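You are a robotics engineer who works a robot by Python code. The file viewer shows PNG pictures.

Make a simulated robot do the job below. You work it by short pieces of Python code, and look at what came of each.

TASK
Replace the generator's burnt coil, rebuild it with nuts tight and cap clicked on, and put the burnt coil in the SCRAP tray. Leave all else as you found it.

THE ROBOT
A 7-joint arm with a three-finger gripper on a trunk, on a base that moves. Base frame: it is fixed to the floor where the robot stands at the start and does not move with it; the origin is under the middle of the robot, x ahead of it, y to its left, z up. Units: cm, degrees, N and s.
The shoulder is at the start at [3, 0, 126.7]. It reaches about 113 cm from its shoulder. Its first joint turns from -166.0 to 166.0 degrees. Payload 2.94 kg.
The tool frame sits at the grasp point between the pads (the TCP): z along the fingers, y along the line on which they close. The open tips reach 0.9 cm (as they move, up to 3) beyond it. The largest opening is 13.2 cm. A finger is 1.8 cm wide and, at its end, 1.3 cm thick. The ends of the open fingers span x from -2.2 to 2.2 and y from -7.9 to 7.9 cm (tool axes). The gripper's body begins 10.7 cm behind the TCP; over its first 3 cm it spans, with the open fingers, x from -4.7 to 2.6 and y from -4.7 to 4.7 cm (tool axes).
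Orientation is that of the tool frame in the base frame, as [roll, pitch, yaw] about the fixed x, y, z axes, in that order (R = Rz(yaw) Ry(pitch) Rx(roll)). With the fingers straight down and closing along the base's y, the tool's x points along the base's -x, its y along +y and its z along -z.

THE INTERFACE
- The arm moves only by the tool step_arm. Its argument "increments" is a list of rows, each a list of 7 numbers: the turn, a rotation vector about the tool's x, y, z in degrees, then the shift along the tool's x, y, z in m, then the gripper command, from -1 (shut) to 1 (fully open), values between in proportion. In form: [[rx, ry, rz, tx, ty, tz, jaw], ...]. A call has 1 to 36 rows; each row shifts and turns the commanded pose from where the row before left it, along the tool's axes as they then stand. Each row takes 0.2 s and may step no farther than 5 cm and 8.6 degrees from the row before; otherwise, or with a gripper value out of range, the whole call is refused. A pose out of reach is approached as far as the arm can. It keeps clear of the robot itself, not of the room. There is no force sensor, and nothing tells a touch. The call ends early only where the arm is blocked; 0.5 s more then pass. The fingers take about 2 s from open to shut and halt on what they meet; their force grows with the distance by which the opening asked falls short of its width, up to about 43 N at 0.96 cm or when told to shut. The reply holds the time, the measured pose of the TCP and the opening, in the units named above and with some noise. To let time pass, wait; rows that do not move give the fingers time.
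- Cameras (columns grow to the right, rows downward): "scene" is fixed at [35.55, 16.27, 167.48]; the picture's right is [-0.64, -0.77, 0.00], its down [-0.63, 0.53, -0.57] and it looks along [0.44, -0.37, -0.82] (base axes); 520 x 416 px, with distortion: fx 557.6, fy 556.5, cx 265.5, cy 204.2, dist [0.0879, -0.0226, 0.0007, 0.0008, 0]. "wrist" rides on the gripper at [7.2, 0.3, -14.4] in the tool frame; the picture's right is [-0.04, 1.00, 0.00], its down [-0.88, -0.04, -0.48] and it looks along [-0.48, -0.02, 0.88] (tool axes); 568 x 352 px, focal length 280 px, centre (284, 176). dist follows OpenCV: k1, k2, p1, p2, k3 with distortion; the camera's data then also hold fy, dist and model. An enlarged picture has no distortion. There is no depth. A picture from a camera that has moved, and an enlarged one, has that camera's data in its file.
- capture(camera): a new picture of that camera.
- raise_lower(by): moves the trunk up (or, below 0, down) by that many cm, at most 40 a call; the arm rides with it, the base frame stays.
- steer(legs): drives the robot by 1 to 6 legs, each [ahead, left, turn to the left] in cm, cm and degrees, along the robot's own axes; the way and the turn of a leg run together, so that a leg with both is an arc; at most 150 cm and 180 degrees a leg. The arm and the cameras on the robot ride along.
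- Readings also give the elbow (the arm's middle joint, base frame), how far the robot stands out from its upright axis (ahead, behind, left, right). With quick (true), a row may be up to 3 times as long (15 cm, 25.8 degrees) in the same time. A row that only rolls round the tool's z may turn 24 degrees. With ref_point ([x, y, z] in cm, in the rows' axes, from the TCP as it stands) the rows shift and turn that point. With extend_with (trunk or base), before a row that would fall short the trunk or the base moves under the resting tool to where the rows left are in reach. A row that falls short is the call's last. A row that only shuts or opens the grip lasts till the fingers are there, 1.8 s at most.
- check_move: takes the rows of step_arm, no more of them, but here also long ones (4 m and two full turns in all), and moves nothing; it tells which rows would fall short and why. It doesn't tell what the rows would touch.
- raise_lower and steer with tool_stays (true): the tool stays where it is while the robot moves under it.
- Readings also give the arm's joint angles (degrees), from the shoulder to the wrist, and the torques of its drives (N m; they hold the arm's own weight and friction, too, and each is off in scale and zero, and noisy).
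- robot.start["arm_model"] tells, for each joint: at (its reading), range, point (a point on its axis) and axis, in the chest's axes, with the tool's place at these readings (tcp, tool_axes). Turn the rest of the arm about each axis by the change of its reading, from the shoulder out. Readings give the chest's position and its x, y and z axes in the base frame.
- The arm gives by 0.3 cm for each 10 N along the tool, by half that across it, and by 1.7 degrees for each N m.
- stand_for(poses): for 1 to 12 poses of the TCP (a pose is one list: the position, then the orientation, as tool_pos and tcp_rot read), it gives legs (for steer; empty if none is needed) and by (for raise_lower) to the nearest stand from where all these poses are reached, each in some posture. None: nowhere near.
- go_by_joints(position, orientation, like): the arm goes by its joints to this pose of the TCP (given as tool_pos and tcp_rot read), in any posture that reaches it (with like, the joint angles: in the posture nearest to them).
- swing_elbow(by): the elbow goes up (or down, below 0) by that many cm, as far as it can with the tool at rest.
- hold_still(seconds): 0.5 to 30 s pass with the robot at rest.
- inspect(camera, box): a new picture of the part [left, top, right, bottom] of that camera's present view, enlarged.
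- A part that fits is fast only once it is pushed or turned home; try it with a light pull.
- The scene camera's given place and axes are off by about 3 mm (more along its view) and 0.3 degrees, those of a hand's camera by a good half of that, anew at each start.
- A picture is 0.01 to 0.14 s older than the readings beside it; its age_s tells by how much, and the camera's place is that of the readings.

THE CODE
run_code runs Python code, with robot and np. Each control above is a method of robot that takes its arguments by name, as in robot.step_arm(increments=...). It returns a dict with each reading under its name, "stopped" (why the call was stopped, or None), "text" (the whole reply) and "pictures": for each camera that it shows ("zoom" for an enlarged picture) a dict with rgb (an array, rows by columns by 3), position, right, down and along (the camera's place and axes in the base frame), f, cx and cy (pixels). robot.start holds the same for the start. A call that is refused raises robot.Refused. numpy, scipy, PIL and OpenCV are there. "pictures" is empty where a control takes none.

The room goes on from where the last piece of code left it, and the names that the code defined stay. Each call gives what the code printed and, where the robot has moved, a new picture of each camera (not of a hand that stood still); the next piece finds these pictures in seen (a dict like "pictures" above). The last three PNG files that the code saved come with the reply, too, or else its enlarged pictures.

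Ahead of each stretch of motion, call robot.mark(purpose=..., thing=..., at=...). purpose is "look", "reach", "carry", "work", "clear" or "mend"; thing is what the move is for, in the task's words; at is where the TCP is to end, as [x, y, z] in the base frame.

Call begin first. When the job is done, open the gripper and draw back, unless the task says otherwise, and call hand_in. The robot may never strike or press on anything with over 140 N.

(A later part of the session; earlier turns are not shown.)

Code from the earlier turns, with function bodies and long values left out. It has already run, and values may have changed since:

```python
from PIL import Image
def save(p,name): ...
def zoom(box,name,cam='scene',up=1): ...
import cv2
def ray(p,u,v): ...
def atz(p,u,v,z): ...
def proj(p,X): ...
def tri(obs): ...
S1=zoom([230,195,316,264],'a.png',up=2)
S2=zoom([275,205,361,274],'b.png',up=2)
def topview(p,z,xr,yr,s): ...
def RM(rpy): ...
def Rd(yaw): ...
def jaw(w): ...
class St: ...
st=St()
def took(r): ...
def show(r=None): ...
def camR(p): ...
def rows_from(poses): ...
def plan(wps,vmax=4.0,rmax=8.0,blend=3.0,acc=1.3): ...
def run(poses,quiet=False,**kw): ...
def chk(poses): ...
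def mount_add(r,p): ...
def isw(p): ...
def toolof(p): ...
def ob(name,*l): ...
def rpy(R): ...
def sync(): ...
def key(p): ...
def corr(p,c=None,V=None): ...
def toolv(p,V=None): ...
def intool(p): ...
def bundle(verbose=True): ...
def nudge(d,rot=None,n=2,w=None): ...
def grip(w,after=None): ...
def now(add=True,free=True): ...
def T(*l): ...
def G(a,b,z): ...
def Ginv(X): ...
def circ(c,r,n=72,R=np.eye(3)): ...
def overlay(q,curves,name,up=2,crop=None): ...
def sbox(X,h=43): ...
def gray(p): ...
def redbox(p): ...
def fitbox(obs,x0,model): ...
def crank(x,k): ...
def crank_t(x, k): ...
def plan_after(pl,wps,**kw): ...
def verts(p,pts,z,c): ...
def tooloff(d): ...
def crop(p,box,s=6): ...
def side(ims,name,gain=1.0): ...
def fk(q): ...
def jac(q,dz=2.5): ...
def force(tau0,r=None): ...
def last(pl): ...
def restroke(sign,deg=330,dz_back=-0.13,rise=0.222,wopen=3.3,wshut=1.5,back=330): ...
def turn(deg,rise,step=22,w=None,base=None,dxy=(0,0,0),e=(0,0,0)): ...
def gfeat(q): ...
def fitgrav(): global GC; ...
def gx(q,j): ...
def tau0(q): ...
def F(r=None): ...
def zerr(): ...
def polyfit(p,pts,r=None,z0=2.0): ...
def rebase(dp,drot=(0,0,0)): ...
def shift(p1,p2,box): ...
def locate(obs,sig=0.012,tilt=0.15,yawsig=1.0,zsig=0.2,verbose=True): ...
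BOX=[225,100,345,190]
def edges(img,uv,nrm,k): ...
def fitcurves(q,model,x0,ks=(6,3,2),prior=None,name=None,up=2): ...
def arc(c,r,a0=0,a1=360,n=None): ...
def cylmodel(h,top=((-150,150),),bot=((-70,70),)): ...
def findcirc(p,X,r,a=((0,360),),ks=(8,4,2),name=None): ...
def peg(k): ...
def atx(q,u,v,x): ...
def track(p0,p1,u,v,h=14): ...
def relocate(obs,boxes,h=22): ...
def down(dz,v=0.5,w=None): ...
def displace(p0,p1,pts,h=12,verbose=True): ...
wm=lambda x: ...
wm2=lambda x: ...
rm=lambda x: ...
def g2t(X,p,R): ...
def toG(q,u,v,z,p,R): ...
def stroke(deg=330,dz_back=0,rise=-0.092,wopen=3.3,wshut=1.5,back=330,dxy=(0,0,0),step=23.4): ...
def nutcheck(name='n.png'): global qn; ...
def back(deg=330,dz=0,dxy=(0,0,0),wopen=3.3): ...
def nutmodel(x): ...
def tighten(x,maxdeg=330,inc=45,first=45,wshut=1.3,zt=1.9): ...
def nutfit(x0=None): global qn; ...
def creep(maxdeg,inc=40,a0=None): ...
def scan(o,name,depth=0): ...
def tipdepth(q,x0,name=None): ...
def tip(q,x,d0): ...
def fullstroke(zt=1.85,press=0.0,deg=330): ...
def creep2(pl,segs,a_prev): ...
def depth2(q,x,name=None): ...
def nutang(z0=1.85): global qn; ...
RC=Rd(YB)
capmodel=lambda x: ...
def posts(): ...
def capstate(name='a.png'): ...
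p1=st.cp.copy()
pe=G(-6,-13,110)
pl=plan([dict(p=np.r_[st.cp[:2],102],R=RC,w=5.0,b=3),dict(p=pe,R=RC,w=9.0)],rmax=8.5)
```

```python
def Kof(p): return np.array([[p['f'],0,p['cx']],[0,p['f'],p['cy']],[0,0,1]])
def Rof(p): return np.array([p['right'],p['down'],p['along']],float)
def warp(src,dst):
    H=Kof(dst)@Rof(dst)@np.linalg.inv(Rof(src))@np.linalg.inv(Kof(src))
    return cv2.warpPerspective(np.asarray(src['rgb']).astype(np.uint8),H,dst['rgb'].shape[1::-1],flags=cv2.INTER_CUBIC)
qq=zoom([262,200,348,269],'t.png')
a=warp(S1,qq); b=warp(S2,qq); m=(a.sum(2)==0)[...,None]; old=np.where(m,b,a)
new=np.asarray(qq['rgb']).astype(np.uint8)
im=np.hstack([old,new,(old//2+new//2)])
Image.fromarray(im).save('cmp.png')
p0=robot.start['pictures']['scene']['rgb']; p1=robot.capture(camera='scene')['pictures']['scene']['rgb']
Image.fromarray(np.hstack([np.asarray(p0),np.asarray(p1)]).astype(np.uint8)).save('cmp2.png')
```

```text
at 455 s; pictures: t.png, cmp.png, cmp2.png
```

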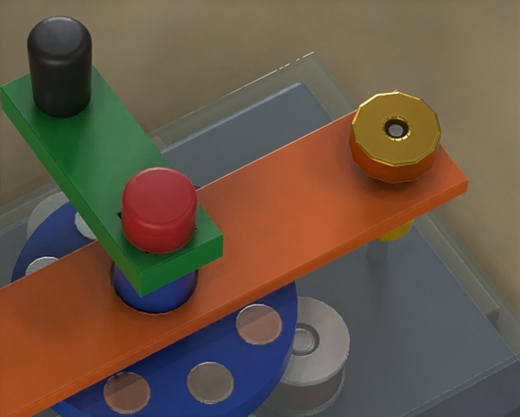

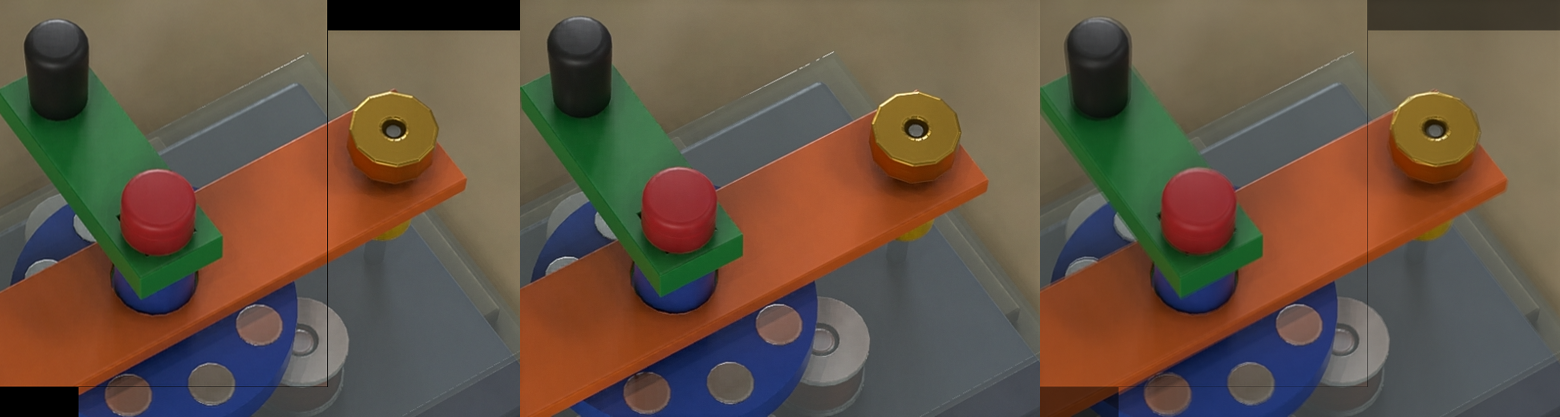

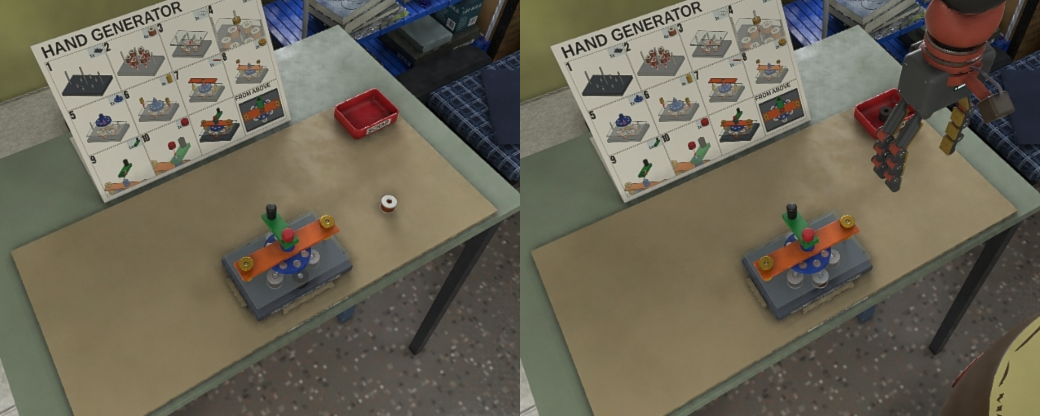

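Request:
hand_in()

```text
Handed in.
```

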